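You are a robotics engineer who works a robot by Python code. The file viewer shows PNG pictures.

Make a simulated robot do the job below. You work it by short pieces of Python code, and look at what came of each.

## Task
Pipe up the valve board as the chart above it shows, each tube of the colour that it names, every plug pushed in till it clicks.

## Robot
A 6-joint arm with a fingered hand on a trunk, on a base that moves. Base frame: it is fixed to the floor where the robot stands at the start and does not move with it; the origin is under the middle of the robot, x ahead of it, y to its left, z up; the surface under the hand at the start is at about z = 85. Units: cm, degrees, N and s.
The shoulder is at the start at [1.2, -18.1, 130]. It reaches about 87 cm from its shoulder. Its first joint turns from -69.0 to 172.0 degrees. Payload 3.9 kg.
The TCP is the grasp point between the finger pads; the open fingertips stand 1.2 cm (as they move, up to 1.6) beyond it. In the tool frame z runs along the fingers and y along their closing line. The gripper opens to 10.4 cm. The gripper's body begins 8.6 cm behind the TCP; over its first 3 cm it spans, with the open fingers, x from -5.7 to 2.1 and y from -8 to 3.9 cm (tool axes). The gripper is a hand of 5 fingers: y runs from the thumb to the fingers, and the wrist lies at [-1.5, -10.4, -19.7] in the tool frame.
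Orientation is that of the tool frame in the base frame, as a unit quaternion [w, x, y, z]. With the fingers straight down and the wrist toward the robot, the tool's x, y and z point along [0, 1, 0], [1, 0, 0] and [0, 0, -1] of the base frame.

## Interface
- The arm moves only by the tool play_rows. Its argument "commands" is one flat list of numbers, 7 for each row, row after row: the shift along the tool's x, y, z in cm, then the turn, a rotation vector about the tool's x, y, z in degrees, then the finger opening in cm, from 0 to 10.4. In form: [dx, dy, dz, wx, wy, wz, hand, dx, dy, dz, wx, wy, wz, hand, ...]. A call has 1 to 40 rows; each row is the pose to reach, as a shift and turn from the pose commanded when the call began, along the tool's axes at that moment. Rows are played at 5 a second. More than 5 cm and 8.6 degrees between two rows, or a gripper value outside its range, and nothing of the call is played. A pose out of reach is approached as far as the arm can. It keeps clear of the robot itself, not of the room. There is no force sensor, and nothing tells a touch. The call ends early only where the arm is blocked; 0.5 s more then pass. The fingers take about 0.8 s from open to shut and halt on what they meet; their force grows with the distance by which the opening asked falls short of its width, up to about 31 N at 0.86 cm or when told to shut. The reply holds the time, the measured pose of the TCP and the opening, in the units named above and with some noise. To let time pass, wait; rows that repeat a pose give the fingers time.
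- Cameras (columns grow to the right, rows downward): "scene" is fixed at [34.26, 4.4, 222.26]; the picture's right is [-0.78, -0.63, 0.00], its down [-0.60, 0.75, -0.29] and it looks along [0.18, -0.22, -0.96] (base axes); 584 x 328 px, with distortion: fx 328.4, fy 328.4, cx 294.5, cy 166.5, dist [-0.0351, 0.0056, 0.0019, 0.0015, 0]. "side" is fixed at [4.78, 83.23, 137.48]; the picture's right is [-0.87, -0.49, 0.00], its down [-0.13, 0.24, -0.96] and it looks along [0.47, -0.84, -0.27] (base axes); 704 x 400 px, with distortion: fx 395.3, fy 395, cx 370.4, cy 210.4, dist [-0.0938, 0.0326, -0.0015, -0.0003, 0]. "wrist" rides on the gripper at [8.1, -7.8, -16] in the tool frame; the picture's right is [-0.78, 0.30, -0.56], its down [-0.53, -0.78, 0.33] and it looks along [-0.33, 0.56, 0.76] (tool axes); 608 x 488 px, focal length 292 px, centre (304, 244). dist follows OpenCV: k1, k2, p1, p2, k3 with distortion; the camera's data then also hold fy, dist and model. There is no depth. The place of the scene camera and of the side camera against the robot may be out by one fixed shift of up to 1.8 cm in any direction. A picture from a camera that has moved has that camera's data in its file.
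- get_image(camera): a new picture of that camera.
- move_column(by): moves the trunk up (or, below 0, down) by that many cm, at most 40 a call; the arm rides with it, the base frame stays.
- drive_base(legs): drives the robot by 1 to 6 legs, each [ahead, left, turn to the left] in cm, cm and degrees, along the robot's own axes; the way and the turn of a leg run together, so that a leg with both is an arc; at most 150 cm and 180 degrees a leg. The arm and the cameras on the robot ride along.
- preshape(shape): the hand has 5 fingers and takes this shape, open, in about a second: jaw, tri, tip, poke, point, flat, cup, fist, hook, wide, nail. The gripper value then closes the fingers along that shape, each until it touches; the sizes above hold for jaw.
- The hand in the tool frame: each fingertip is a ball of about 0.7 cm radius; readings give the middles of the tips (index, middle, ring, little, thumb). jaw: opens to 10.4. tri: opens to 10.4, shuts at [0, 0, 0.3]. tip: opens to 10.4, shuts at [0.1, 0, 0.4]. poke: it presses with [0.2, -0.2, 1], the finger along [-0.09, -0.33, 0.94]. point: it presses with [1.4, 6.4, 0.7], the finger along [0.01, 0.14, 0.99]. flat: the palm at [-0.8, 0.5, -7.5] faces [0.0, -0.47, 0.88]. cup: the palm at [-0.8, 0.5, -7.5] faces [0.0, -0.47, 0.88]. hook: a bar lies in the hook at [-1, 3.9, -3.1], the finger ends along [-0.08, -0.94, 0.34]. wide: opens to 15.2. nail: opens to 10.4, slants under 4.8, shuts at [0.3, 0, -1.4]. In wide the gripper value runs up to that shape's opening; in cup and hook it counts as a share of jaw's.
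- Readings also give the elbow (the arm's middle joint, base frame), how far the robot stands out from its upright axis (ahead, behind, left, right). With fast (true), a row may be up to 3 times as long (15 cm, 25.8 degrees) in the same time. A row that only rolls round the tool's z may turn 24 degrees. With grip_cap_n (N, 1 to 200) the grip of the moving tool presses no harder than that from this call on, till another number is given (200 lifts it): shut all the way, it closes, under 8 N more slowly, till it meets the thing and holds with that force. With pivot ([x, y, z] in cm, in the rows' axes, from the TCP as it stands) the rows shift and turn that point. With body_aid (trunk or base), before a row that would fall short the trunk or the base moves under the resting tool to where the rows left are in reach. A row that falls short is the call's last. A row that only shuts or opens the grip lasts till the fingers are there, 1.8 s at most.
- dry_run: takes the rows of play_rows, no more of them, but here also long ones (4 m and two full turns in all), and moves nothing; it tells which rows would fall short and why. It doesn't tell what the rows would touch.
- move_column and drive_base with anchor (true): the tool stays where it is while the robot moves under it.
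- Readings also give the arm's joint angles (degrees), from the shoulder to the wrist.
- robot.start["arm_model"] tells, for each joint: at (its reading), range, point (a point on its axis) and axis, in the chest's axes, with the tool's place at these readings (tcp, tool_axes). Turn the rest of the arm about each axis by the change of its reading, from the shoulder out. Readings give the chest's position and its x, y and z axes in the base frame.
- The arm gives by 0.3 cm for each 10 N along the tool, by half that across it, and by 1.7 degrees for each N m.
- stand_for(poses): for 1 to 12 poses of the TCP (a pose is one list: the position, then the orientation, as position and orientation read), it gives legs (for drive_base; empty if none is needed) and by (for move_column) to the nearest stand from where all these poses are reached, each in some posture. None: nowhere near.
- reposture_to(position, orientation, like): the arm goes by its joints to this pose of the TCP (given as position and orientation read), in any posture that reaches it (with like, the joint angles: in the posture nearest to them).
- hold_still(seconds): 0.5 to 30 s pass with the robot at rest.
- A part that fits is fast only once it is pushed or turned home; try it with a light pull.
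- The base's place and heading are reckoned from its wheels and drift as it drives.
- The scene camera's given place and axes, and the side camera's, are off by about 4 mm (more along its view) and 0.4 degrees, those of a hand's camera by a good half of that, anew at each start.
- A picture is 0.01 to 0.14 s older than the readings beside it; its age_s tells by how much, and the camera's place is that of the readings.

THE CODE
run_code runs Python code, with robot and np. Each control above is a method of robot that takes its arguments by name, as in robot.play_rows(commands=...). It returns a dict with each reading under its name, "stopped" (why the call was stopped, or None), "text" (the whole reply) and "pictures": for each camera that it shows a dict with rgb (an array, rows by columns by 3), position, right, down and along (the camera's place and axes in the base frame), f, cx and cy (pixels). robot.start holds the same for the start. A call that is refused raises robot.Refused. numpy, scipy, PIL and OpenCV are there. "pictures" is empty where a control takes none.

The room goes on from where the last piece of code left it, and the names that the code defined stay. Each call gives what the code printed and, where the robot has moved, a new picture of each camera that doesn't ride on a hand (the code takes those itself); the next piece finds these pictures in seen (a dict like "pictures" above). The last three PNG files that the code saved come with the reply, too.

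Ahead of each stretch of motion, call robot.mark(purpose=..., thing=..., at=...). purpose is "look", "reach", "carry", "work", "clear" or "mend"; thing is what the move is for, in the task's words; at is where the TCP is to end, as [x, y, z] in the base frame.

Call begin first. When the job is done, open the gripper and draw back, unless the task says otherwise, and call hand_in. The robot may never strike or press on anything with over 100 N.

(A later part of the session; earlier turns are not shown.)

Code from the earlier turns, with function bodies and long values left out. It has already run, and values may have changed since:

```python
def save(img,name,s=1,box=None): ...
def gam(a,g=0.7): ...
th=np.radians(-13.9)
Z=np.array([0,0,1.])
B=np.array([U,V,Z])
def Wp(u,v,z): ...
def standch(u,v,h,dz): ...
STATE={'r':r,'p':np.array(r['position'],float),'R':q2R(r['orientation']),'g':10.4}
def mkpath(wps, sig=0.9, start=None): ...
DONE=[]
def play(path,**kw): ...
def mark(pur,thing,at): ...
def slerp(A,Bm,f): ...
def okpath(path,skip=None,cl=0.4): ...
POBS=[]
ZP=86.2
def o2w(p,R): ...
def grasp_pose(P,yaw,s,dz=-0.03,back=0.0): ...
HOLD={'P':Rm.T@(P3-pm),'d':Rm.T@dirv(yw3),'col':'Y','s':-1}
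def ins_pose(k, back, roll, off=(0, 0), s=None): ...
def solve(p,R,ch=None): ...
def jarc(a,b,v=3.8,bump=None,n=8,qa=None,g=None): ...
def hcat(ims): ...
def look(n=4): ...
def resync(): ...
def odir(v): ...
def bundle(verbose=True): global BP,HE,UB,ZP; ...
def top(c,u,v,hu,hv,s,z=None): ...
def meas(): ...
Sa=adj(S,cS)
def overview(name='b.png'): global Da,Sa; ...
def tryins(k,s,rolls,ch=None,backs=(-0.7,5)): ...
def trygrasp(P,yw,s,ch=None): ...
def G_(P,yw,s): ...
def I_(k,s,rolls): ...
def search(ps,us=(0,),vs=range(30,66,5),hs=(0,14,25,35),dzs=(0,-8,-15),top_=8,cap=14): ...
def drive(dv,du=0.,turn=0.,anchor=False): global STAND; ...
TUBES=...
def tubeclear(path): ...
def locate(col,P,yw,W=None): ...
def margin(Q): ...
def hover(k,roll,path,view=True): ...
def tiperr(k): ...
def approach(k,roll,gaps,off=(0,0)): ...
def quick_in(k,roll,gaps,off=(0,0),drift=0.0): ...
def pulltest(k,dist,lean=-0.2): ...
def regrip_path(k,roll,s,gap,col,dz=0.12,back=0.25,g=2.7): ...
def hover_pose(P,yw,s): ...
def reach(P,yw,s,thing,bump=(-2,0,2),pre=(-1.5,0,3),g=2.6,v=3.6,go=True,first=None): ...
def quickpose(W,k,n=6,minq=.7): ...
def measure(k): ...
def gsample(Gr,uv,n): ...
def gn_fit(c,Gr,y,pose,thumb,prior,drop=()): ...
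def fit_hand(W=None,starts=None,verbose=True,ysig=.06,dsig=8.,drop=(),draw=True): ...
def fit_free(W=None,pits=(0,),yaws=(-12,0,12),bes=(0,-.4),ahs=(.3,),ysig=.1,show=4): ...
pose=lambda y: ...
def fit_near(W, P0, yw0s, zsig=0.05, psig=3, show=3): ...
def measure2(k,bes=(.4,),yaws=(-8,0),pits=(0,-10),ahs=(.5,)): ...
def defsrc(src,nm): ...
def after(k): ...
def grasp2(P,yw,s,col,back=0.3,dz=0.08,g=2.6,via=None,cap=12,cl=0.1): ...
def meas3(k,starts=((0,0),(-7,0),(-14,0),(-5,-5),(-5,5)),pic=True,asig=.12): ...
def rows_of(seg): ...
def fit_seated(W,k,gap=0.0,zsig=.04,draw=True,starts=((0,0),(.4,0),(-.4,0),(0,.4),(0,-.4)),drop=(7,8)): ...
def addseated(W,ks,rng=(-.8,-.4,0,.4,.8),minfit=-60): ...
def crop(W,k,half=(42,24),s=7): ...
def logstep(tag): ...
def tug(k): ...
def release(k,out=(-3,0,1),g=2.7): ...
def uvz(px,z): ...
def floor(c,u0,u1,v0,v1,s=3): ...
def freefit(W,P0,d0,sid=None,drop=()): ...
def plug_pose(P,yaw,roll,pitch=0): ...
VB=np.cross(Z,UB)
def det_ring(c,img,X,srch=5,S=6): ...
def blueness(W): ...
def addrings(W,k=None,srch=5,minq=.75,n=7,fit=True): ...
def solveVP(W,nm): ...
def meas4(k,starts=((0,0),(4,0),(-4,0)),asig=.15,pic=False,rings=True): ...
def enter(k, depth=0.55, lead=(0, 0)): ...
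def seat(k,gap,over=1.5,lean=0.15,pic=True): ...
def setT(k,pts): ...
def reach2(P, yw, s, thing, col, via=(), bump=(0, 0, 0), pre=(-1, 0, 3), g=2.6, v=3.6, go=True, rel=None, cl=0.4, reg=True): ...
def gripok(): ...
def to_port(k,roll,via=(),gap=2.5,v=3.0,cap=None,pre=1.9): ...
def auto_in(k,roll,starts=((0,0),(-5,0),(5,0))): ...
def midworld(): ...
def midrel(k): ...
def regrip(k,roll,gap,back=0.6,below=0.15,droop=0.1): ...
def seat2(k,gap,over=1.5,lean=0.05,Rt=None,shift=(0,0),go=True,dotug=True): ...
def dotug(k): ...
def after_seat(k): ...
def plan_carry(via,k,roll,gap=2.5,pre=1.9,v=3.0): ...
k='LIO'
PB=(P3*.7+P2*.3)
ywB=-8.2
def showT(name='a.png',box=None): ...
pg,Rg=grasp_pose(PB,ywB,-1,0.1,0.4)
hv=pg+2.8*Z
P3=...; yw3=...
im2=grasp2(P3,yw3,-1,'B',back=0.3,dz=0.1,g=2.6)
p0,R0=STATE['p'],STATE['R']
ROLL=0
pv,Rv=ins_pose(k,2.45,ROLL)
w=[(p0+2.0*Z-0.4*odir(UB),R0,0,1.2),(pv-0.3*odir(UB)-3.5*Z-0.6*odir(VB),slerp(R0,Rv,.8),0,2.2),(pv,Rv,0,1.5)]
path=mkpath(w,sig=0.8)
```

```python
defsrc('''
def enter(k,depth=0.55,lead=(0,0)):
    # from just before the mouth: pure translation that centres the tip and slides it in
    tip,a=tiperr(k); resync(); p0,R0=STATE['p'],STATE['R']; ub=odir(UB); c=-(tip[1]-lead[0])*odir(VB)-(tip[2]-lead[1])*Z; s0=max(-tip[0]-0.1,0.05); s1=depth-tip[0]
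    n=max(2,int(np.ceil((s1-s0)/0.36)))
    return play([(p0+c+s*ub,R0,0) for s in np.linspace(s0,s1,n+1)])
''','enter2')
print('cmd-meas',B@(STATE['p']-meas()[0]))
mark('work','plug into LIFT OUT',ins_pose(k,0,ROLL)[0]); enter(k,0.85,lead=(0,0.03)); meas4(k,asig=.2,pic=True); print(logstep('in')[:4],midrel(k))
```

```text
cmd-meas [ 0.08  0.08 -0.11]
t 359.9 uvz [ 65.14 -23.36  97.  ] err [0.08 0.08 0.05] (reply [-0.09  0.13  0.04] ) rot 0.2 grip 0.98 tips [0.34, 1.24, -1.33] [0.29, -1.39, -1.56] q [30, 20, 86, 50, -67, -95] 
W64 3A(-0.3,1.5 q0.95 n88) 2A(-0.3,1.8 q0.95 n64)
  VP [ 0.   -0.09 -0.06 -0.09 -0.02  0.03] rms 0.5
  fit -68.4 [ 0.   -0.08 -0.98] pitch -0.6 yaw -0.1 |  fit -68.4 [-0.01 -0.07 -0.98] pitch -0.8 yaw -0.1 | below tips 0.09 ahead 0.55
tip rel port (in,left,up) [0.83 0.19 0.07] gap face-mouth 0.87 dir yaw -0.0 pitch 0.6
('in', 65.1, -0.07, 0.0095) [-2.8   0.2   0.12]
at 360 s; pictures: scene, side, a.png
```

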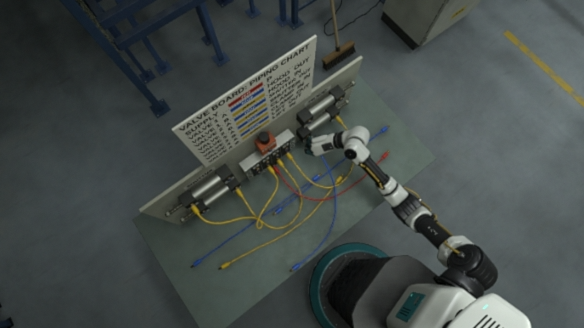

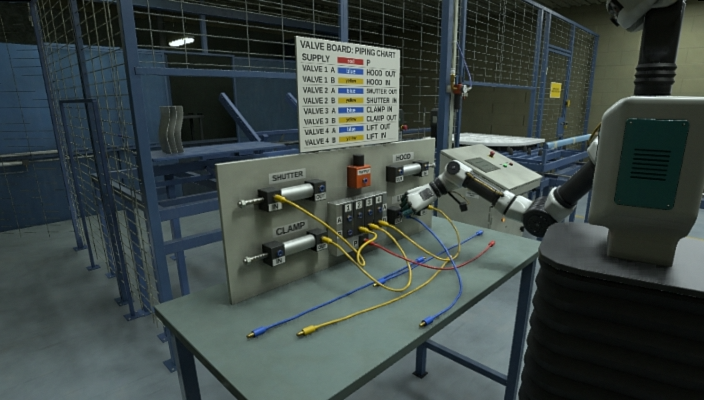

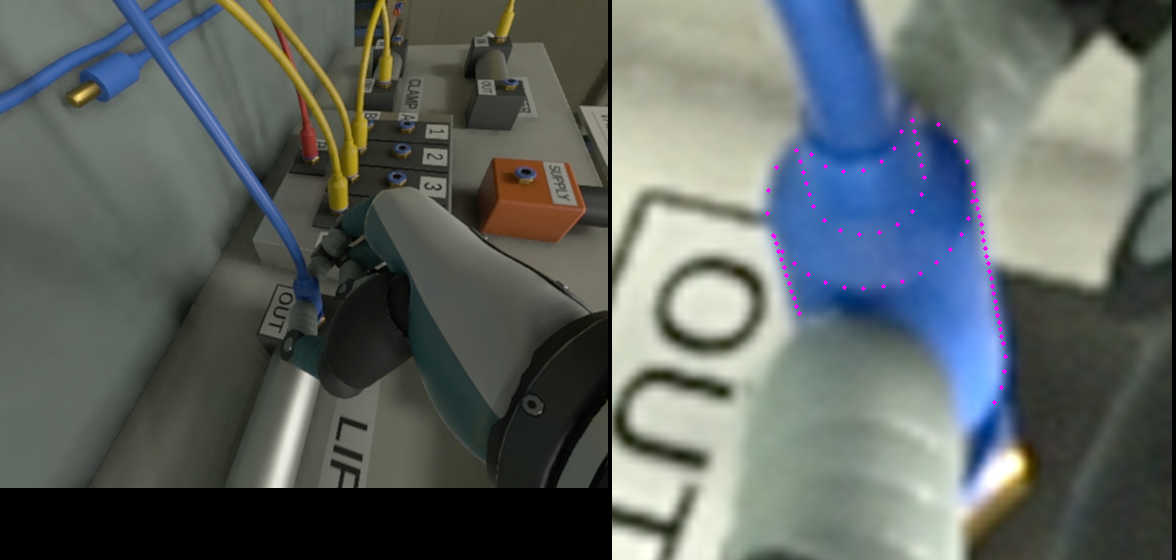

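```python
print(seat2(k,0.87,over=1.4,lean=0.12,shift=(-0.08,-0.03)))
```

```text
rows 6 ikerr 0.01 margin 36 maxdq 2 clear (1.7, 'rpip', 'li', 5) q [33, 20, 80, 51, -66, -98]
t 361.4 uvz [ 66.22 -23.45  96.93] err [-1.12  0.06  0.12] (reply [-1.04  0.05  0.17] ) rot 0.3 grip 0.93 tips [0.4, 1.24, -1.33] [0.36, -1.42, -1.49] q [33, 19, 80, 50, -67, -98] 
('press', 67.37, -1.08, 0.0053) tips rel port [-1.62  0.02 -0.03]
True
at 361 s; pictures: scene, side, a.png
```

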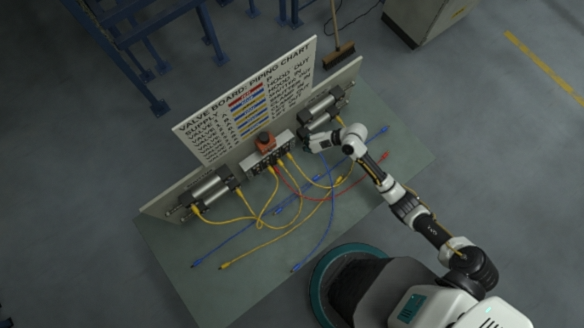

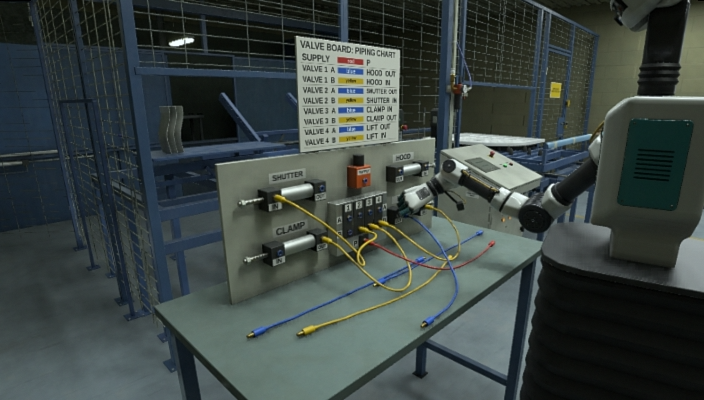

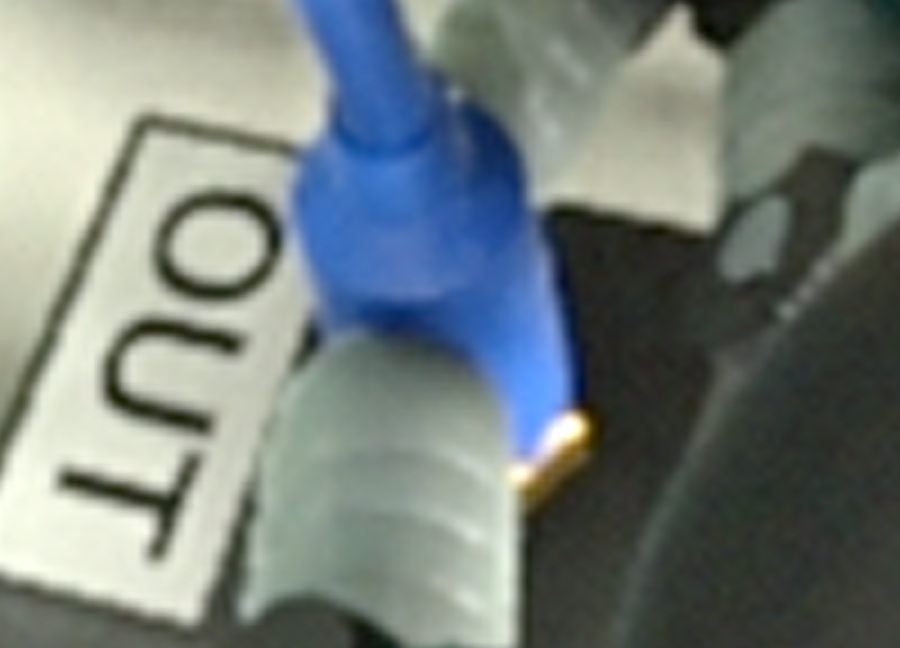

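```python
dotug(k)
overview(); TB=Wp(31.3,12.0,ZP)
save(top(Sa,33,10,8,12,40),'c.png')
o=search([G_(TB,88,1),I_('4A',1,[15,25,35])],us=(-24,-18,-12,-6,0),vs=range(10,50,5),hs=(-10,0,14,25),dzs=(0,-8),top_=12)
```

```text
t 362.3 uvz [ 66.15 -23.47  96.86] err [0.27 0.04 0.06] (reply [0.17 0.24 0.1 ] ) rot 0.2 grip 0.68 tips [0.27, 1.08, -1.24] [0.28, -1.41, -1.34] q [31, 19, 84, 50, -67, -96] 
('tug', 65.91, 0.22, 0.0105)
(np.float64(24.3), (-6, 30, 14, 0), [10, 15])
(np.float64(23.9), (-12, 20, 25, 0), [12, 12])
(np.float64(22.7), (0, 35, 0, 0), [8, 15])
(np.float64(22.6), (-6, 25, 25, 0), [8, 28])
(np.float64(21.6), (0, 30, 14, 0), [7, 27])
(np.float64(21.6), (-6, 25, 14, 0), [7, 19])
(np.float64(21.5), (-12, 25, 25, 0), [14, 8])
(np.float64(19.8), (-12, 15, 25, 0), [6, 15])
(np.float64(19.6), (0, 30, 0, 0), [5, 20])
(np.float64(18.8), (-6, 20, 25, 0), [5, 27])
(np.float64(16.9), (-12, 15, 25, -8), [3, 14])
(np.float64(15.0), (-6, 20, 14, 0), [1, 21])
at 362 s; pictures: scene, side, a.png, b.png, c.png
```

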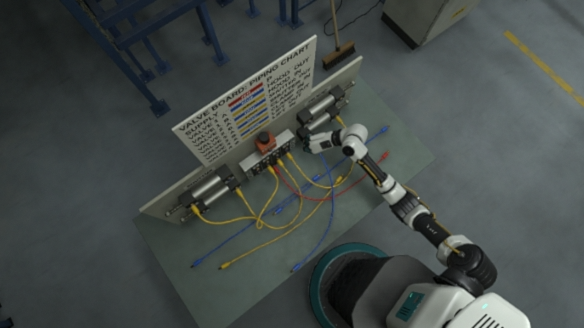

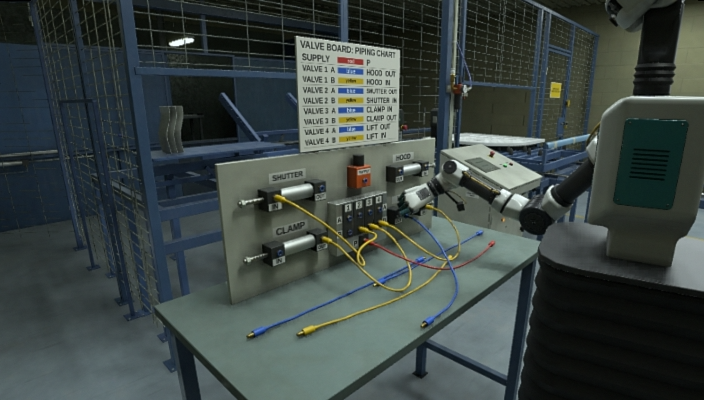

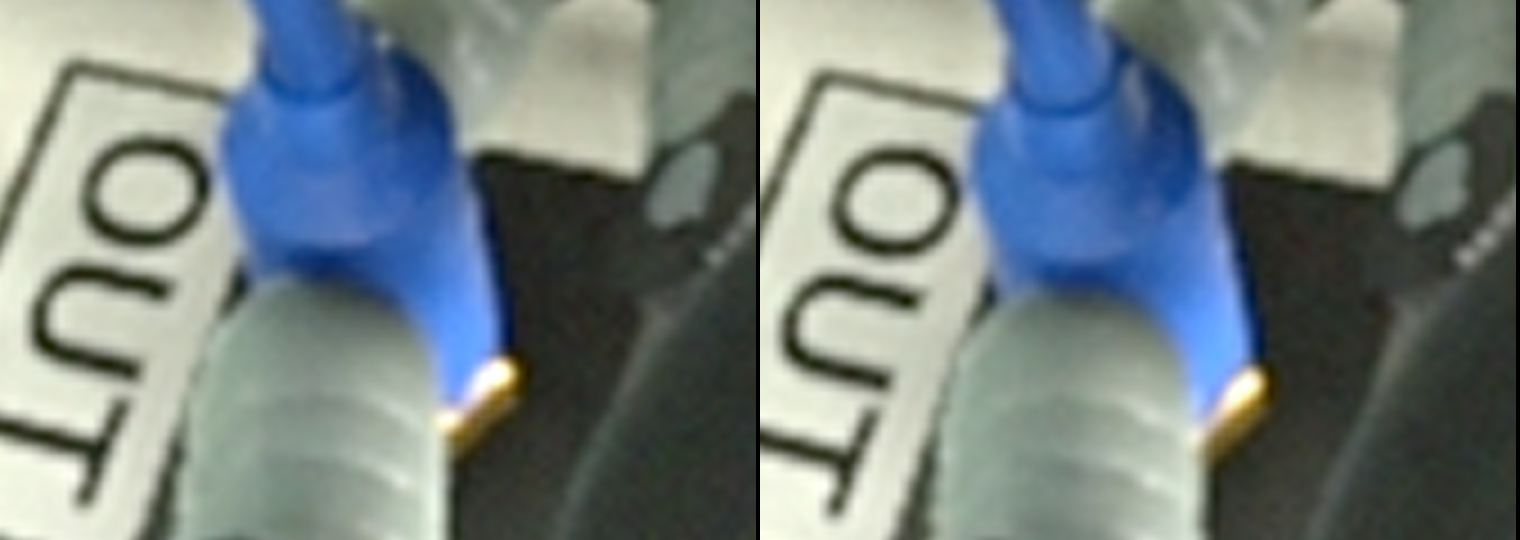

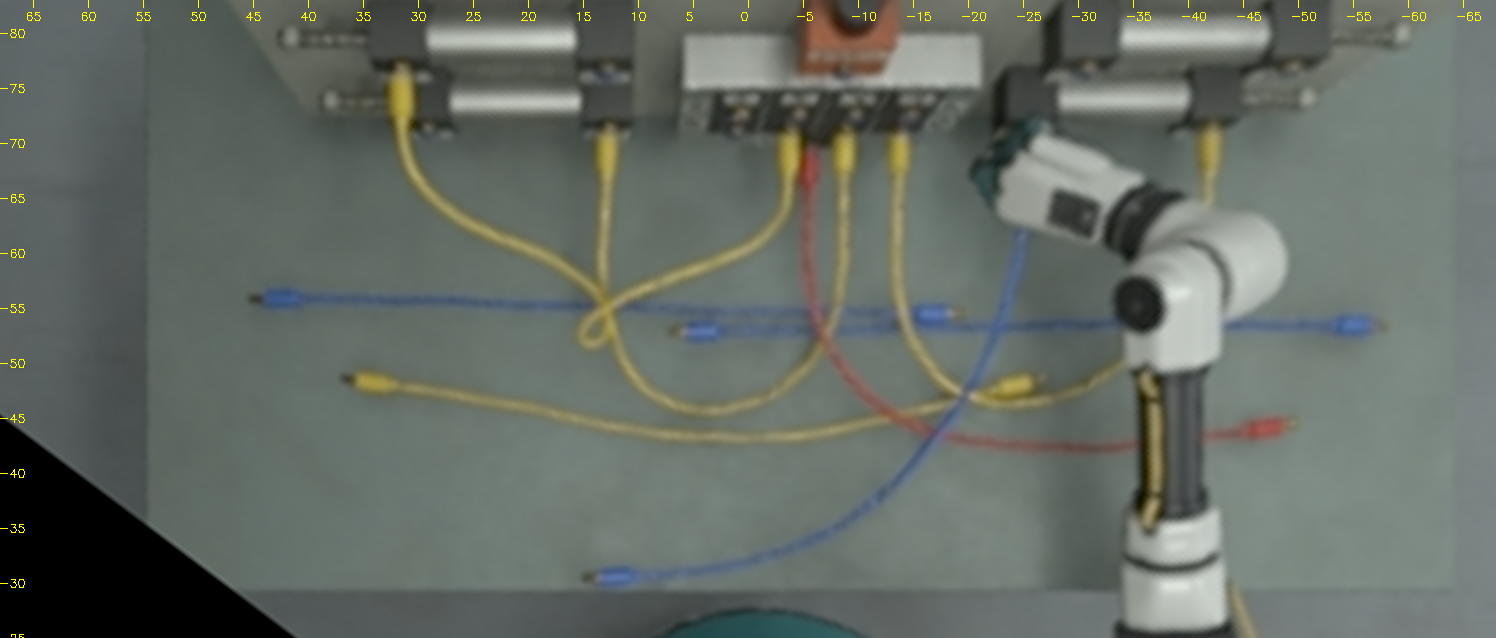

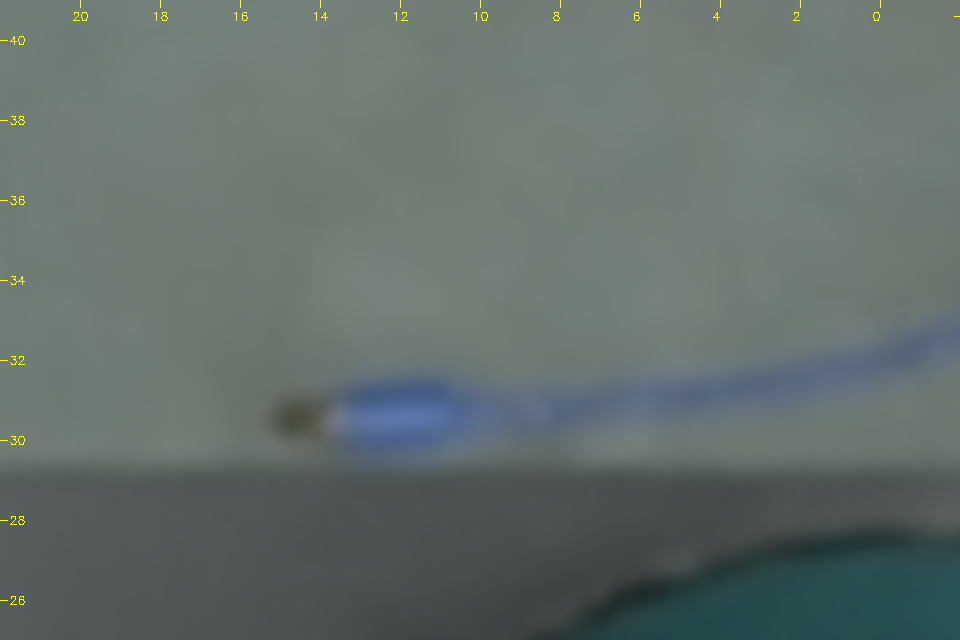

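```python
TB=Wp(30.55,12.1,ZP); DONE.append('LIO') if 'LIO' not in DONE else None
setT('B3',[[64.5,-22.1,97.5],[58,-22,96],[52,-21,92.5],[46,-19,88.5],[40,-14.5,86],[35,-8,85.5],[32,0,85.4],[30.6,10,85.6]])
for st in [(-6,30,14,0),(-6,27,20,0),(-8,26,20,0),(-6,30,20,0),(-4,32,14,0),(-6,27,20,5)]:
    ch=standch(*st); print(st); trygrasp(TB,90,1,ch); tryins('4A',1,[15,25,35],ch)
```

```text
(-6, 30, 14, 0)
  grasp [30.55 12.1  85.87] 90 1 18 13 (0.7, 'lpip', 'table') [-39, 38, 126, 25, -36, 48]
  4A 1 15 [16, 28] (0.3, 'cam', 'sup') [34, 36, 73, 6, -87, 103]
  4A 1 25 [15, 27] (1.5, 'itip', 'valve') [34, 40, 72, 19, -87, 105]
  4A 1 35 [11, 28] (1.5, 'itip', 'valve') [35, 43, 70, 32, -87, 106]
(-6, 27, 20, 0)
  grasp [30.55 12.1  85.87] 90 1 16 -9 (0.7, 'lpip', 'table') [-44, 36, 127, 14, -34, 58]
  4A 1 15 [24, 25] (0.3, 'cam', 'sup') [23, 44, 83, 14, -90, 113]
  4A 1 25 [24, 27] (1.5, 'itip', 'valve') [22, 50, 83, 28, -88, 117]
  4A 1 35 [22, 30] (1.5, 'itip', 'valve') [20, 55, 81, 43, -84, 119]
(-8, 26, 20, 0)
  grasp [30.55 12.1  85.87] 90 1 17 10 (0.7, 'lpip', 'table') [-38, 33, 126, 17, -39, 53]
  4A 1 15 [19, 25] (0.3, 'cam', 'sup') [29, 40, 77, 9, -89, 110]
  4A 1 25 [18, 26] (1.5, 'itip', 'valve') [28, 45, 77, 23, -88, 112]
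  4A 1 35 [16, 28] (1.5, 'itip', 'valve') [28, 49, 75, 36, -86, 114]
(-6, 30, 20, 0)
  grasp [30.55 12.1  85.87] 90 1 16 -9 (0.7, 'lpip', 'table') [-50, 47, 123, 5, -24, 76]
  4A 1 15 [22, 28] (0.3, 'cam', 'sup') [22, 48, 80, 18, -87, 112]
  4A 1 25 [21, 30] (1.5, 'itip', 'valve') [21, 53, 80, 32, -85, 115]
  4A 1 35 [18, 27] (1.5, 'itip', 'valve') [20, 57, 77, 45, -82, 115]
(-4, 32, 14, 0)
  grasp [30.55 12.1  85.87] 90 1 18 -9 (0.7, 'lpip', 'table') [-47, 46, 125, 18, -26, 59]
  4A 1 15 [21, 28] (0.3, 'cam', 'sup') [28, 41, 78, 11, -87, 105]
  4A 1 25 [19, 28] (1.5, 'itip', 'valve') [29, 45, 77, 25, -87, 107]
  4A 1 35 [16, 29] (1.5, 'itip', 'valve') [29, 48, 74, 38, -86, 108]
(-6, 27, 20, 5)
  grasp [30.55 12.1  85.87] 90 1 25 15 (0.7, 'lpip', 'table') [-39, 27, 119, 19, -32, 44]
  4A 1 15 [21, 31] (0.3, 'cam', 'sup') [21, 41, 78, 11, -83, 114]
  4A 1 25 [20, 33] (1.5, 'itip', 'valve') [20, 46, 78, 25, -82, 116]
  4A 1 35 [19, 34] (1.5, 'itip', 'valve') [19, 50, 77, 39, -79, 117]
at 362 s; pictures: none, as the robot has not moved
```

```python
defsrc('''
def base_uv():
    x,y,h=STATE['r']['robot x, y, heading']; b=B@np.array([x,y,0]); return b[0],b[1],h-np.degrees(th)
def drive_delta(u,v,h):
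    u0,v0,h0=base_uv(); return v-v0,u-u0,h-h0
def pre_pose(p,R,dv,du,turn):
    # pose to take now so that after the drive the tool is at p,R (odometry frame)
    x,y,h=STATE['r']['robot x, y, heading']; b0=np.array([x,y,0]); b1=b0+du*U+dv*V; Rz=rod(Z,np.radians(-turn)); return b0+Rz@(p-b1),Rz@R
def ride(p,R,g,dv,du,turn,n=12):
    # tool poses while the base drives (for tube / box checks)
    x,y,h=STATE['r']['robot x, y, heading']; b0=np.array([x,y,0]); out=[]
    for f in np.linspace(0,1,n):
        Rz=rod(Z,np.radians(turn*f)); out.append((b0+f*(du*U+dv*V)+Rz@(p-b0),Rz@R,g))
    res={}
    for pp,RR,g in out:
        s=spheres(g); C=pp+s[:,:3]@RR.T; C=np.vstack([C,pp+RR@np.array([-1.5,-10.4,-19.7])]); rad=np.r_[s[:,3],5]
        for k,T in TUBES.items():
            d=(np.linalg.norm(C[:,None]-dens(T)[None],axis=2).min(1)-rad-.35).min(); res[k]=min(res.get(k,99),round(float(d),1))
        Cb=C@B.T
        for k,b in BOX.items():
            b=np.array(b); d=(np.linalg.norm(np.maximum(0,np.maximum(b[:,0]-Cb,Cb-b[:,1])),axis=1)-rad).min(); res['box']=min(res.get('box',99),round(float(d),1))
    print('ride',res); return res
''','ride_src')
print(base_uv(),np.degrees(th))
dl=drive_delta(-8,27,19); print(dl); ch=standch(-8,27,19,0); trygrasp(TB,90,1,ch); tryins('4A',1,[30],ch)
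hv,Rg=hover_pose(TB,90,1); pp,Rp=pre_pose(hv+0.8*Z,Rg,*dl); print(B@pp,solve(pp,Rp)[1]); ride(pp,Rp,2.6,*dl)
r1,w=release('LIO',out=(-3,0,1.5)); w=list(w)+jarc(w[-1][:3],(pp,Rp,2.6),3.6,bump=B.T@np.array([3,0,1.5]))
path=r1+mkpath(w,sig=0.85,start=r1[-1]); print(okpath(path,'LIO',-0.1)); tubeclear(path[5:]); print(np.array([B@p for p,R,g in path[::3]]).round(1).tolist())
```

```text
(np.float64(-3.953952115362354), np.float64(-8.416309325911303), np.float64(12.1)) -13.9
(np.float64(35.4163093259113), np.float64(-4.046047884637646), np.float64(6.9))
  grasp [30.55 12.1  85.87] 90 1 18 11 (0.7, 'lpip', 'table') [-38, 35, 126, 19, -38, 53]
  4A 1 30 [15, 27] (1.5, 'itip', 'valve') [30, 46, 74, 28, -87, 111]
[ 31.38 -31.72  88.47] -9.0
ride {'Y1': 17.0, 'Y2': 12.2, 'R': 8.1, 'Y4': 12.2, 'B3': 3.4, 'box': 4.0}
rows 27 ikerr 0.29 margin 9 maxdq 21 clear (2.1, 'rpip', 'li', 0) q [-57, 70, 121, -24, -20, 123]
True
tubes {'Y1': (16.9, 'ipip', 0), 'Y2': (12.5, 'ipip', 0), 'R': (4.7, 'ttip', 15), 'Y4': (-0.5, 'mpip', 8), 'B3': (2.1, 'itip', 0)}
[[66.1, -23.5, 96.8], [66.0, -23.5, 97.4], [63.1, -24.2, 100.1], [60.3, -30.4, 96.4], [57.2, -37.0, 93.2], [53.3, -42.2, 91.7], [48.0, -43.2, 91.2], [40.5, -38.0, 90.0], [32.5, -32.5, 88.6]]
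at 362 s; pictures: scene, side
```

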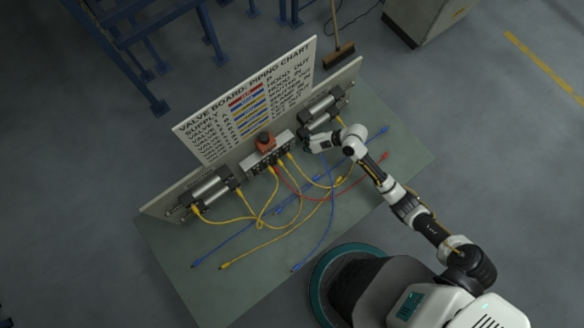

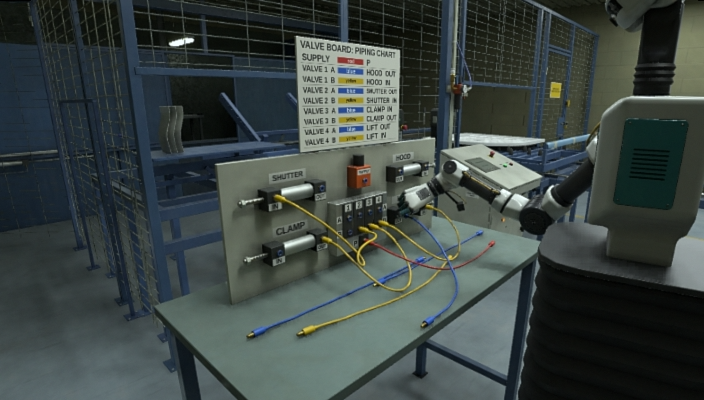

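```python
print(robot.start['text'][:1500]); print(STATE['r']['text'][:1200])
Hh=[[hover_pose(TB,90,1),grasp_pose(TB,90,1,0,0.4)]]
Hh=[[o2w(*a) for a in Hh[0]]]
o=search([Hh,I_('4A',1,[25,32])],us=(-18,-15,-12,-9,-6,-3),vs=range(16,40,3),hs=(5,12,19,26,33),dzs=(0,),top_=10)
```

```text
clock: 0.0
position: [42.85, -42.53, 123.53]
orientation: [-0.001, 0.707, 0.707, 0.001]
grip_width: 10.37
shape: jaw
fingertips: [[0.59, 5.77, 0.28], [-1.14, 5.96, 0.36], [-2.79, 5.89, -0.02], [-4.3, 5.7, -1.89], [0.08, -5.89, 0.19]]
joint angles: [29.8, 78.8, 0.0, 120.1, 76.3, -88.9, 29.4]
elbow: [7.04, -50.69, 126.31]
trunk travel left (down, up): [-40.3, 5.5]
robot x, y, heading: [-0.13, -0.25, -0.1]
stands out: [50.5, 28.4, 28.4, 58.4]
chest position: [-2.81, -0.53, 129.99]
chest axes: [[1.0, 0.0, -0.0093], [0.0, 1.0, 0.004], [0.0093, -0.004, 0.9999]]
clock: 362.3
position: [58.52, -38.46, 96.9]
orientation: [0.397, 0.112, 0.91, -0.051]
grip_width: 0.68
shape: nail
fingertips: [[0.27, 1.08, -1.24], [-0.74, -0.21, -5.9], [-2.41, -0.43, -6.65], [-3.71, -0.57, -7.02], [0.28, -1.41, -1.34]]
joint angles: [31.3, 19.2, 0.0, 83.5, 50.2, -66.8, -96.4]
elbow: [13.23, -36.68, 104.75]
joints allow a turn about the tool's z of: [70.0, -90.0]
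trunk travel left (down, up): [-40.3, 5.4]
robot x, y, heading: [-5.86, -7.22, -1.8]
stands out: [66.4, 29.8, 28.4, 42.0]
chest position: [-8.23, -7.38, 130.01]
chest axes: [[0.9994, -0.0315, -0.0105], [0.0315, 0.9995, 0.0029], [0.0105, -0.0032, 0.9999]]
(np.float64(28.4), (-9, 22, 26, 0), [14, 23])
(np.float64(28.4), (-12, 19, 33, 0), [17, 21])
(np.float64(28.4), (-12, 16, 33, 0), [14, 22])
(np.float64(28.3), (-3, 31, 12, 0), [14, 21])
(np.float64(28.2), (-12, 19, 26, 0), [15, 14])
(np.float64(28.1), (-9, 19, 33, 0), [14, 19])
(np.float64(28.0), (-6, 28, 12, 0), [14, 14])
(np.float64(27.9), (-9, 22, 19, 0), [14, 16])
(np.float64(27.4), (-9, 25, 19, 0), [15, 13])
(np.float64(27.1), (-3, 31, 5, 0), [14, 13])
at 362 s; pictures: none, as the robot has not moved
```

```python
st=(-4.5,29.5,12.1); dl=drive_delta(*st); print(dl); ch=standch(*st,0); trygrasp(TB,90,1,ch); tryins('4A',1,[25,30],ch)
hv,Rg=hover_pose(TB,90,1); pp,Rp=pre_pose(hv+0.3*Z,Rg,*dl); print(B@pp,solve(pp,Rp)); ride(pp,Rp,2.6,*dl)
r1,w0=release('LIO',out=(-4,0,2.0))
for bump in [(0,6,4),(-2,8,3),(0,4,5)]:
    w=list(w0)+jarc(w0[-1][:3],(pp,Rp,2.6),3.6,bump=B.T@np.array(bump,float))
    path=r1+mkpath(w,sig=0.85,start=r1[-1]); print(bump,okpath(path,'LIO',-0.1)); tubeclear(path[5:]); print(np.array([B@p for p,R,g in path[::3]]).round(1).tolist())
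```

```text
(np.float64(37.9163093259113), np.float64(-0.546047884637646), np.float64(0.0))
  grasp [30.55 12.1  85.87] 90 1 16 8 (0.7, 'lpip', 'table') [-38, 34, 127, 26, -39, 42]
  4A 1 25 [19, 25] (1.5, 'itip', 'valve') [33, 38, 76, 18, -89, 105]
  4A 1 30 [18, 25] (1.5, 'itip', 'valve') [33, 40, 75, 24, -89, 106]
[ 30.43 -29.81  87.97] (array([-51.58,  59.51,   0.  , 127.11,   5.87, -22.48,  81.1 ]), np.float64(14.417145368269026))
ride {'Y1': 16.9, 'Y2': 12.0, 'R': 8.3, 'Y4': 12.4, 'B3': 2.9, 'box': 3.6}
rows 25 ikerr 0.01 margin 14 maxdq 13 clear (2.1, 'rpip', 'li', 0) q [-52, 59, 127, 6, -23, 81]
(0, 6, 4) True
tubes {'Y1': (16.9, 'ipip', 0), 'Y2': (12.5, 'ipip', 0), 'R': (5.5, 'itip', 14), 'Y4': (5.7, 'ttip', 8), 'B3': (2.3, 'itip', 0)}
[[66.1, -23.5, 96.8], [66.0, -23.5, 97.4], [62.7, -23.7, 100.5], [58.2, -26.1, 98.1], [53.3, -28.7, 95.2], [47.3, -30.6, 93.0], [40.5, -31.2, 90.9], [33.3, -30.4, 88.7], [30.4, -29.8, 88.0]]
rows 25 ikerr 0.01 margin 14 maxdq 14 clear (2.1, 'rpip', 'li', 0) q [-52, 59, 127, 6, -23, 81]
(-2, 8, 3) True
tubes {'Y1': (16.9, 'ipip', 0), 'Y2': (12.5, 'ipip', 0), 'R': (5.4, 'itip', 13), 'Y4': (6.1, 'itip', 11), 'B3': (2.2, 'itip', 4)}
[[66.1, -23.5, 96.8], [66.0, -23.5, 97.4], [62.6, -23.6, 100.5], [57.5, -25.4, 97.7], [51.8, -27.2, 94.4], [45.4, -28.6, 92.1], [39.0, -29.7, 90.1], [32.8, -29.9, 88.5], [30.4, -29.8, 88.0]]
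rows 25 ikerr 0.01 margin 14 maxdq 13 clear (2.1, 'rpip', 'li', 0) q [-52, 60, 127, 6, -22, 81]
(0, 4, 5) True
tubes {'Y1': (16.9, 'ipip', 0), 'Y2': (12.5, 'ipip', 0), 'R': (6.0, 'itip', 14), 'Y4': (5.5, 'ttip', 8), 'B3': (2.3, 'itip', 0)}
[[66.1, -23.5, 96.8], [66.0, -23.5, 97.4], [62.7, -23.7, 100.6], [58.2, -26.9, 98.5], [53.3, -30.2, 95.9], [47.3, -32.5, 94.0], [40.5, -32.7, 91.6], [33.3, -30.8, 88.9], [30.4, -29.8, 88.0]]
at 362 s; pictures: scene, side
```

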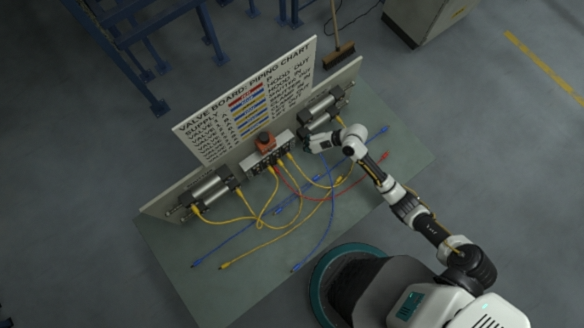

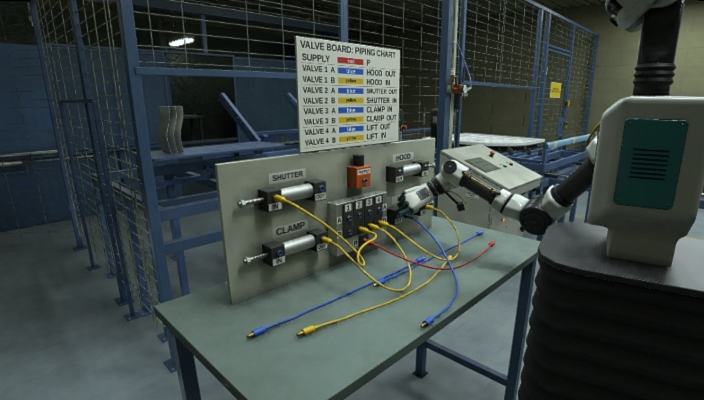

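```python
w=list(w0)+jarc(w0[-1][:3],(pp,Rp,2.6),3.6,bump=B.T@np.array([0,5,4.5]))
path=r1+mkpath(w,sig=0.85,start=r1[-1])
mark('clear','blue plug in LIFT OUT',w0[-1][0]); play(path[:7],grip_cap_n=10) if False else None
mark('reach','free plug of the blue tube for VALVE 4 A',hv)
if play(path,grip_cap_n=10):
    overview(); print(top.__name__)
    save(top(Sa,33,10,8,12,40),'c.png')
```

```text
t 368.5 uvz [ 30.34 -29.85  88.28] err [-0.09 -0.03  0.3 ] (reply [-0.15 -0.03  0.17] ) rot 0.2 grip 2.63 tips [0.24, 1.96, -1.26] [0.18, -2.08, -1.36] q [-51, 58, 129, 8, -25, 78] 
top
at 369 s; pictures: scene, side, b.png, c.png
```

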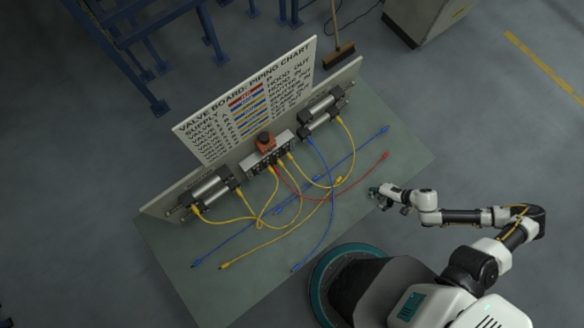

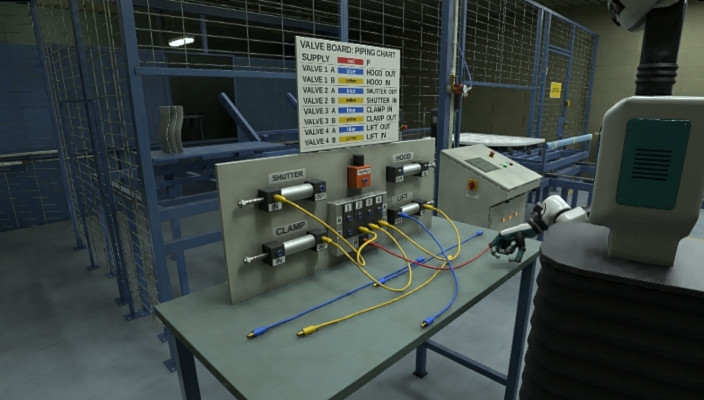

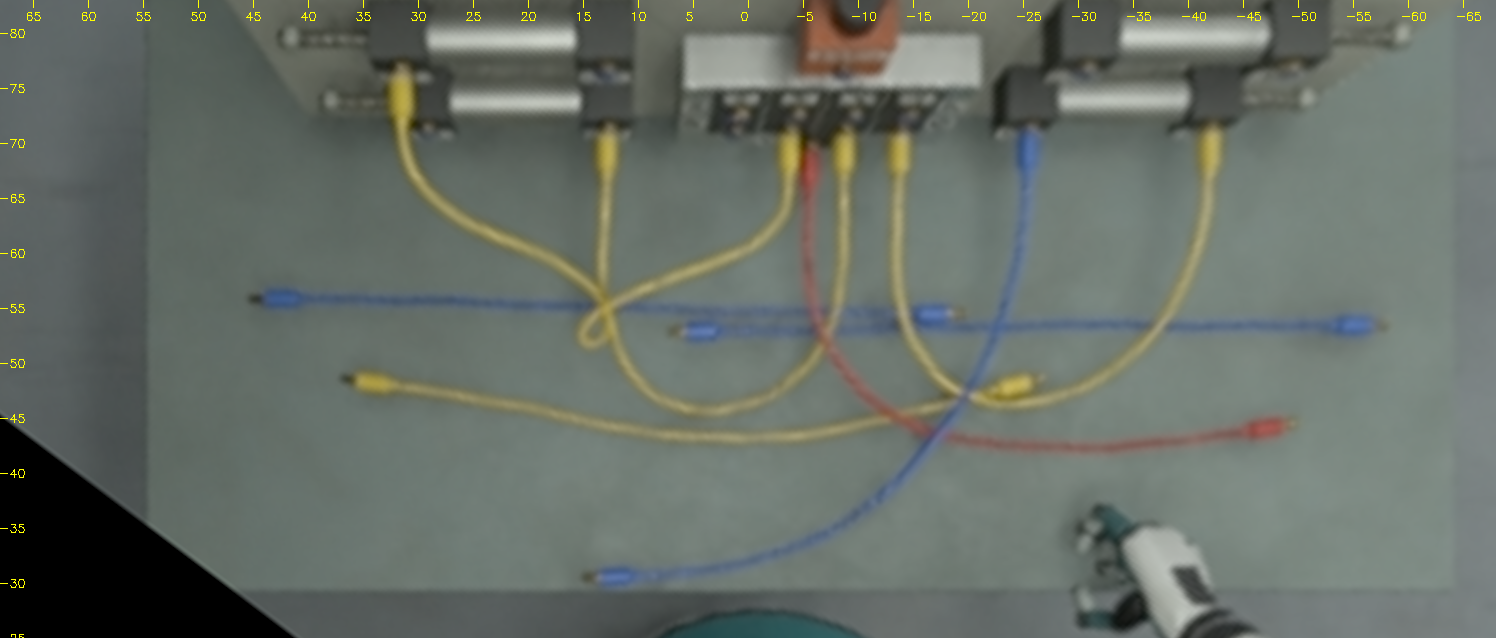

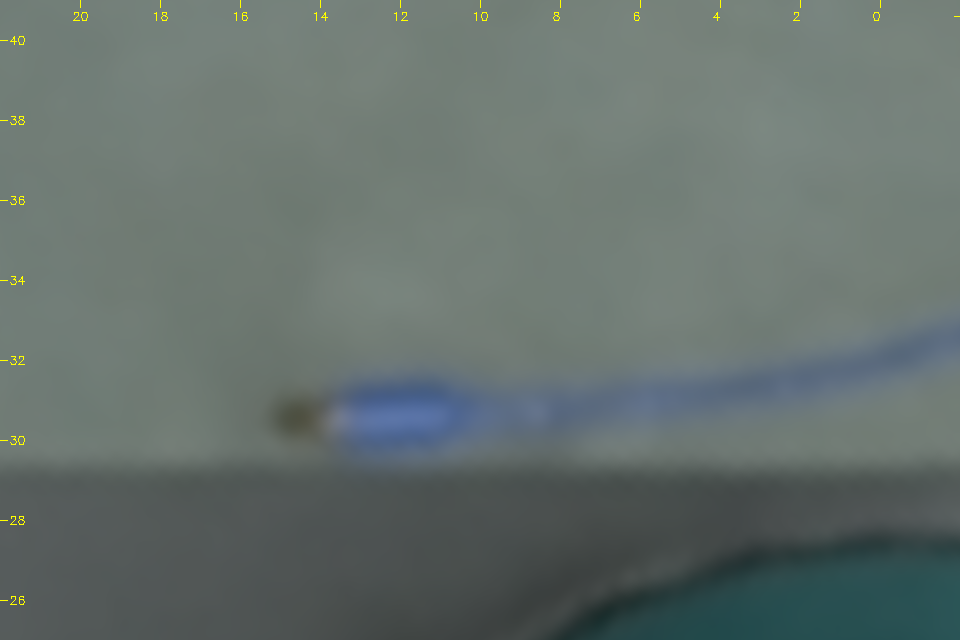

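```python
dl=drive_delta(*st); drive(*dl); W=look(6)
nm=addrings(W,srch=12,minq=.85)
if any(o[0]==nm for o in POBS): bundle()
P1,yw1,im1=locate('B',TB,90,W); save(hcat([gam(W['rgb']).astype(np.uint8),im1]),'a.png')
```

```text
drove [-4.3  29.61  0.  ] -2.0 tcp [29.59  8.61 88.2 ] 
W65 
plug [30.47 12.35 85.87] yaw 91.3 off 0.84 rms 0.15
at 371 s; pictures: scene, side, a.png
```

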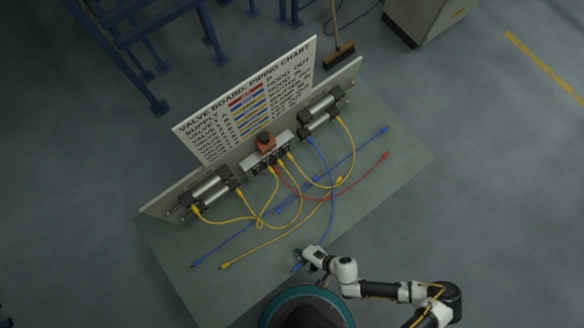

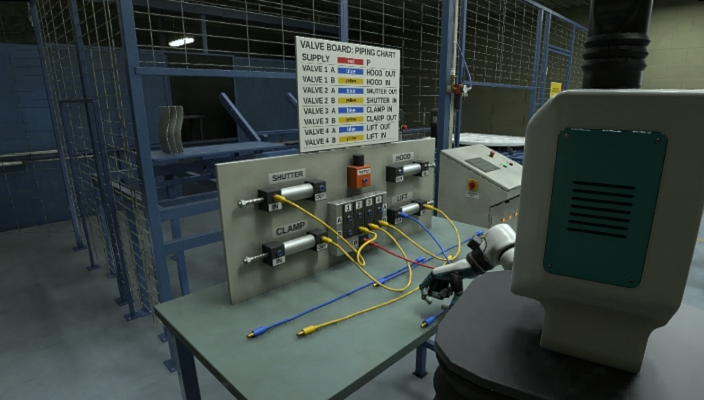

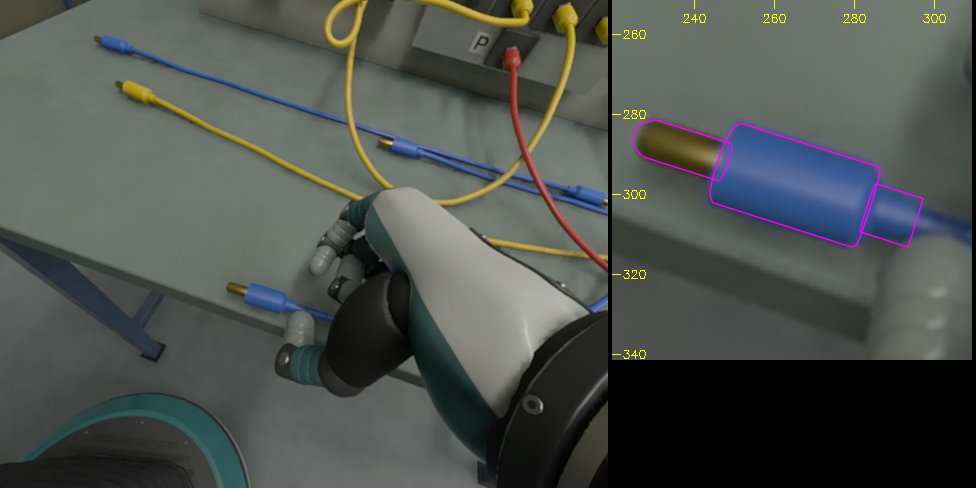

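```python
P2,yw2,im=fit_near(W,P1,(yw1,),zsig=.03,psig=2); Pg=(P1+P2)/2; ywg=(yw1+yw2)/2
mark('reach','free plug of the blue tube for VALVE 4 A',grasp_pose(Pg,ywg,1,0,0.35)[0])
im2=grasp2(Pg,ywg,1,'B',back=0.35,dz=-0.02,g=2.5)
print(gripok(),HOLD); save(im2,'a.png')
```

```text
-68.6 [30.46 12.35 85.87] [-2.1  90.52]
 -68.5 [30.47 12.38 85.87] [-1.69 90.72]
 -45.8 [30.46 11.65 85.87] [ 0.55 90.9 ]
rows 6 ikerr 0.00 margin 15 maxdq 16 clear (0.7, 'lpip', 'table', 5) q [-39, 37, 127, 27, -37, 43]
t 374.2 uvz [29.79 11.17 84.46] err [-0.02  0.06  0.01] (reply [ 0.08 -0.05  0.03] ) rot 0.3 grip 0.9 tips [0.41, 1.12, -1.33] [0.27, -1.41, -1.5] q [-38, 35, 128, 26, -39, 42] 
expected ahead 0.19 below 0.00 side 0.11 half-width 1.27
  fit -70.9 [ 0.61 -0.1  -1.2 ] pitch -1.0 yaw -2.3 |  fit -70.8 [ 0.61 -0.11 -1.21] pitch -1.4 yaw -2.5 | below tips 0.07 ahead 0.34
True {'P': array([ 0.61, -0.1 , -1.2 ]), 'd': array([ 0.89, -0.04,  0.45]), 'col': 'B', 's': 1, 'fit': np.float64(-70.87852771716706), 'ah': np.float64(0.19032220406852302)}
at 374 s; pictures: scene, side, a.png
```

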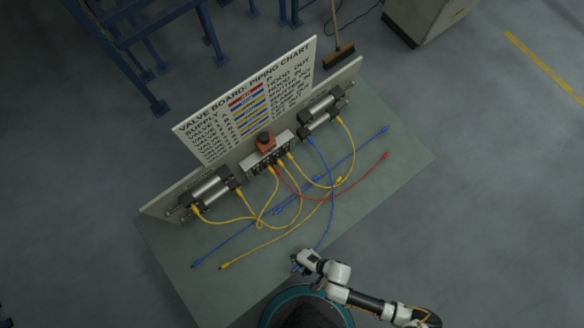

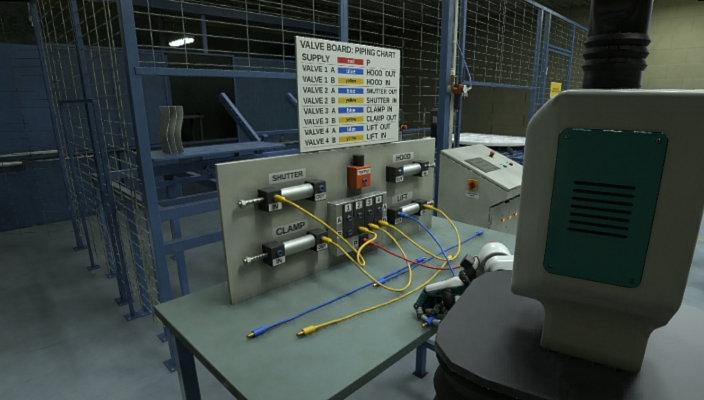

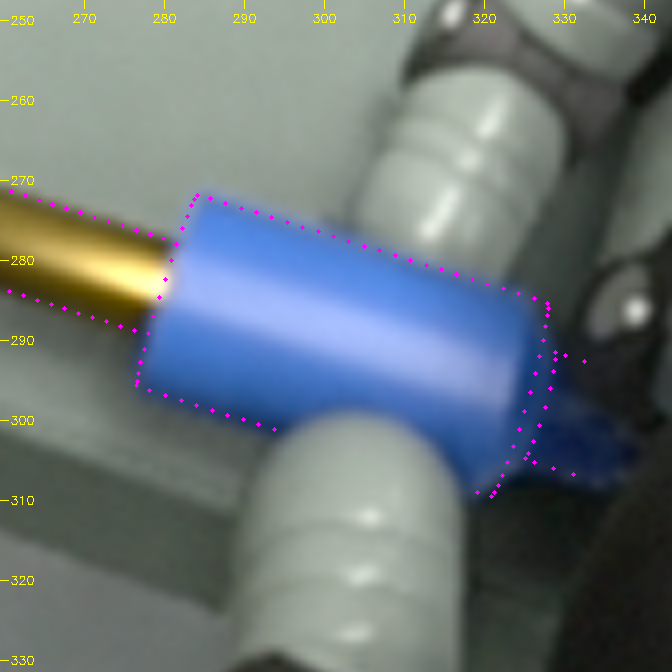

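```python
k='4A'; ROLL=30; resync(); p0,R0=STATE['p'],STATE['R']; sv=TUBES.pop('B3')
via=[(p0+2.0*Z+0.6*odir(UB),R0,0,1.4),plug_pose(Wp(37,11,91),68,3)+(0,3.0),plug_pose(Wp(46,5,98),38,12)+(0,3.0),plug_pose(Wp(54,-5,102),14,24)+(0,3.0)]
path=plan_carry(via,k,ROLL)
```

```text
tubes {'Y1': (7.4, 'itip', 12), 'Y2': (6.2, 'itip', 15), 'R': (9.3, 'itip', 13), 'Y4': (4.1, 'itip', 21)}
rows 22 ikerr 0.01 margin 14 maxdq 10 clear (0.8, 'lpip', 'table', 0) q [43, 36, 63, 18, -88, 101]
True [[30.0, 11.0, 86.0], [32.0, 11.0, 89.0], [38.0, 9.0, 92.0], [44.0, 5.0, 97.0], [50.0, -1.0, 100.0], [55.0, -8.0, 102.0], [61.0, -13.0, 102.0], [63.0, -13.0, 102.0]]
at 374 s; pictures: scene, side
```

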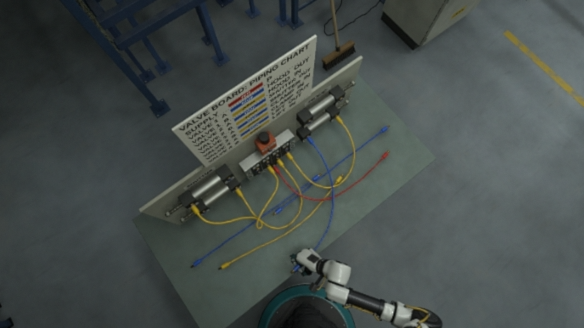

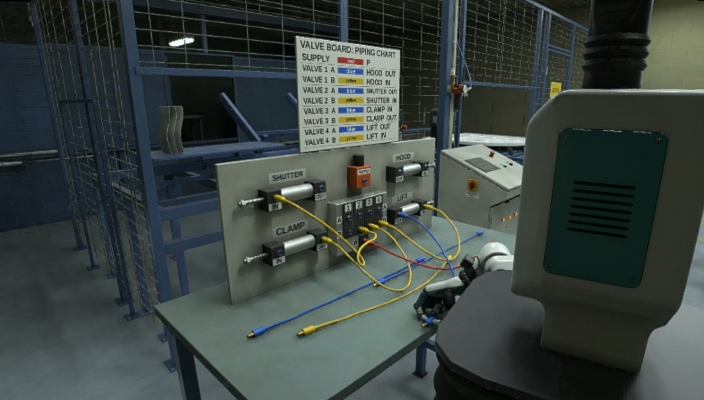

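```python
mark('carry','blue plug to VALVE 4 A',ins_pose(k,2.9,ROLL)[0])
if to_port(k,ROLL,via,gap=2.9,cap=22):
    W=look(6); nm=addrings(W,srch=12,minq=.85)
    if any(o[0]==nm for o in POBS): bundle()
    print(meas4(k,pic=True,starts=((0,0),(5,0),(-5,0)))); print(tiperr(k),gripok()); save(gam(W['rgb']).astype(np.uint8),'c.png')
```

```text
tubes {'Y1': (7.4, 'itip', 12), 'Y2': (6.2, 'itip', 15), 'R': (9.3, 'itip', 13), 'Y4': (4.1, 'itip', 20)}
rows 22 ikerr 0.01 margin 14 maxdq 9 clear (0.8, 'lpip', 'table', 0) q [42, 36, 65, 19, -89, 102]
t 378.9 uvz [ 62.89 -12.33 100.09] err [ 0.58  0.08 -0.22] (reply [ 0.44  0.22 -0.28] ) rot 0.4 grip 0.78 tips [0.41, 1.12, -1.33] [0.27, -1.41, -1.5] q [41, 36, 66, 18, -89, 102] 
W66 1B(-0.5,0.3 q0.89 n72) 2A(0.3,-0.3 q0.93 n117) 3A(1.2,-0.2 q0.90 n104)
rms 0.52 HE [-0.13  0.04  0.22  0.01 -0.12 -0.13] sd [0.03 0.02 0.04 0.04 0.04 0.04] board [  0.15  67.37  -4.63   4.61 101.52  97.02  92.3  112.21  17.52  32.53  97.62 112.63   0.04] SO [1.09, 1.32, 0.77] ZP 85.86 lastVP [-0.    0.01  0.03 -0.12 -0.03  0.01] viewrms [0.3, 0.5, 0.3, 0.6]
W66 4A(0.3,-0.2 q0.86 n93)
  VP [-0.04  0.03  0.12 -0.09 -0.02  0.07] rms 0.7
  fit -88.4 [ 0.66 -0.09 -1.18] pitch -7.4 yaw -3.3 |  fit -87.6 [ 0.63 -0.07 -1.15] pitch -5.2 yaw -2.3 | below tips 0.11 ahead 0.39
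tip rel port (in,left,up) [-0.44  0.06 -0.  ] gap face-mouth 2.13 dir yaw -1.3 pitch 6.1
[-0.44  0.06 -0.  ]
(array([-0.44,  0.06, -0.  ]), np.float64(6.291574428230996)) True
at 379 s; pictures: scene, side, a.png, c.png
```

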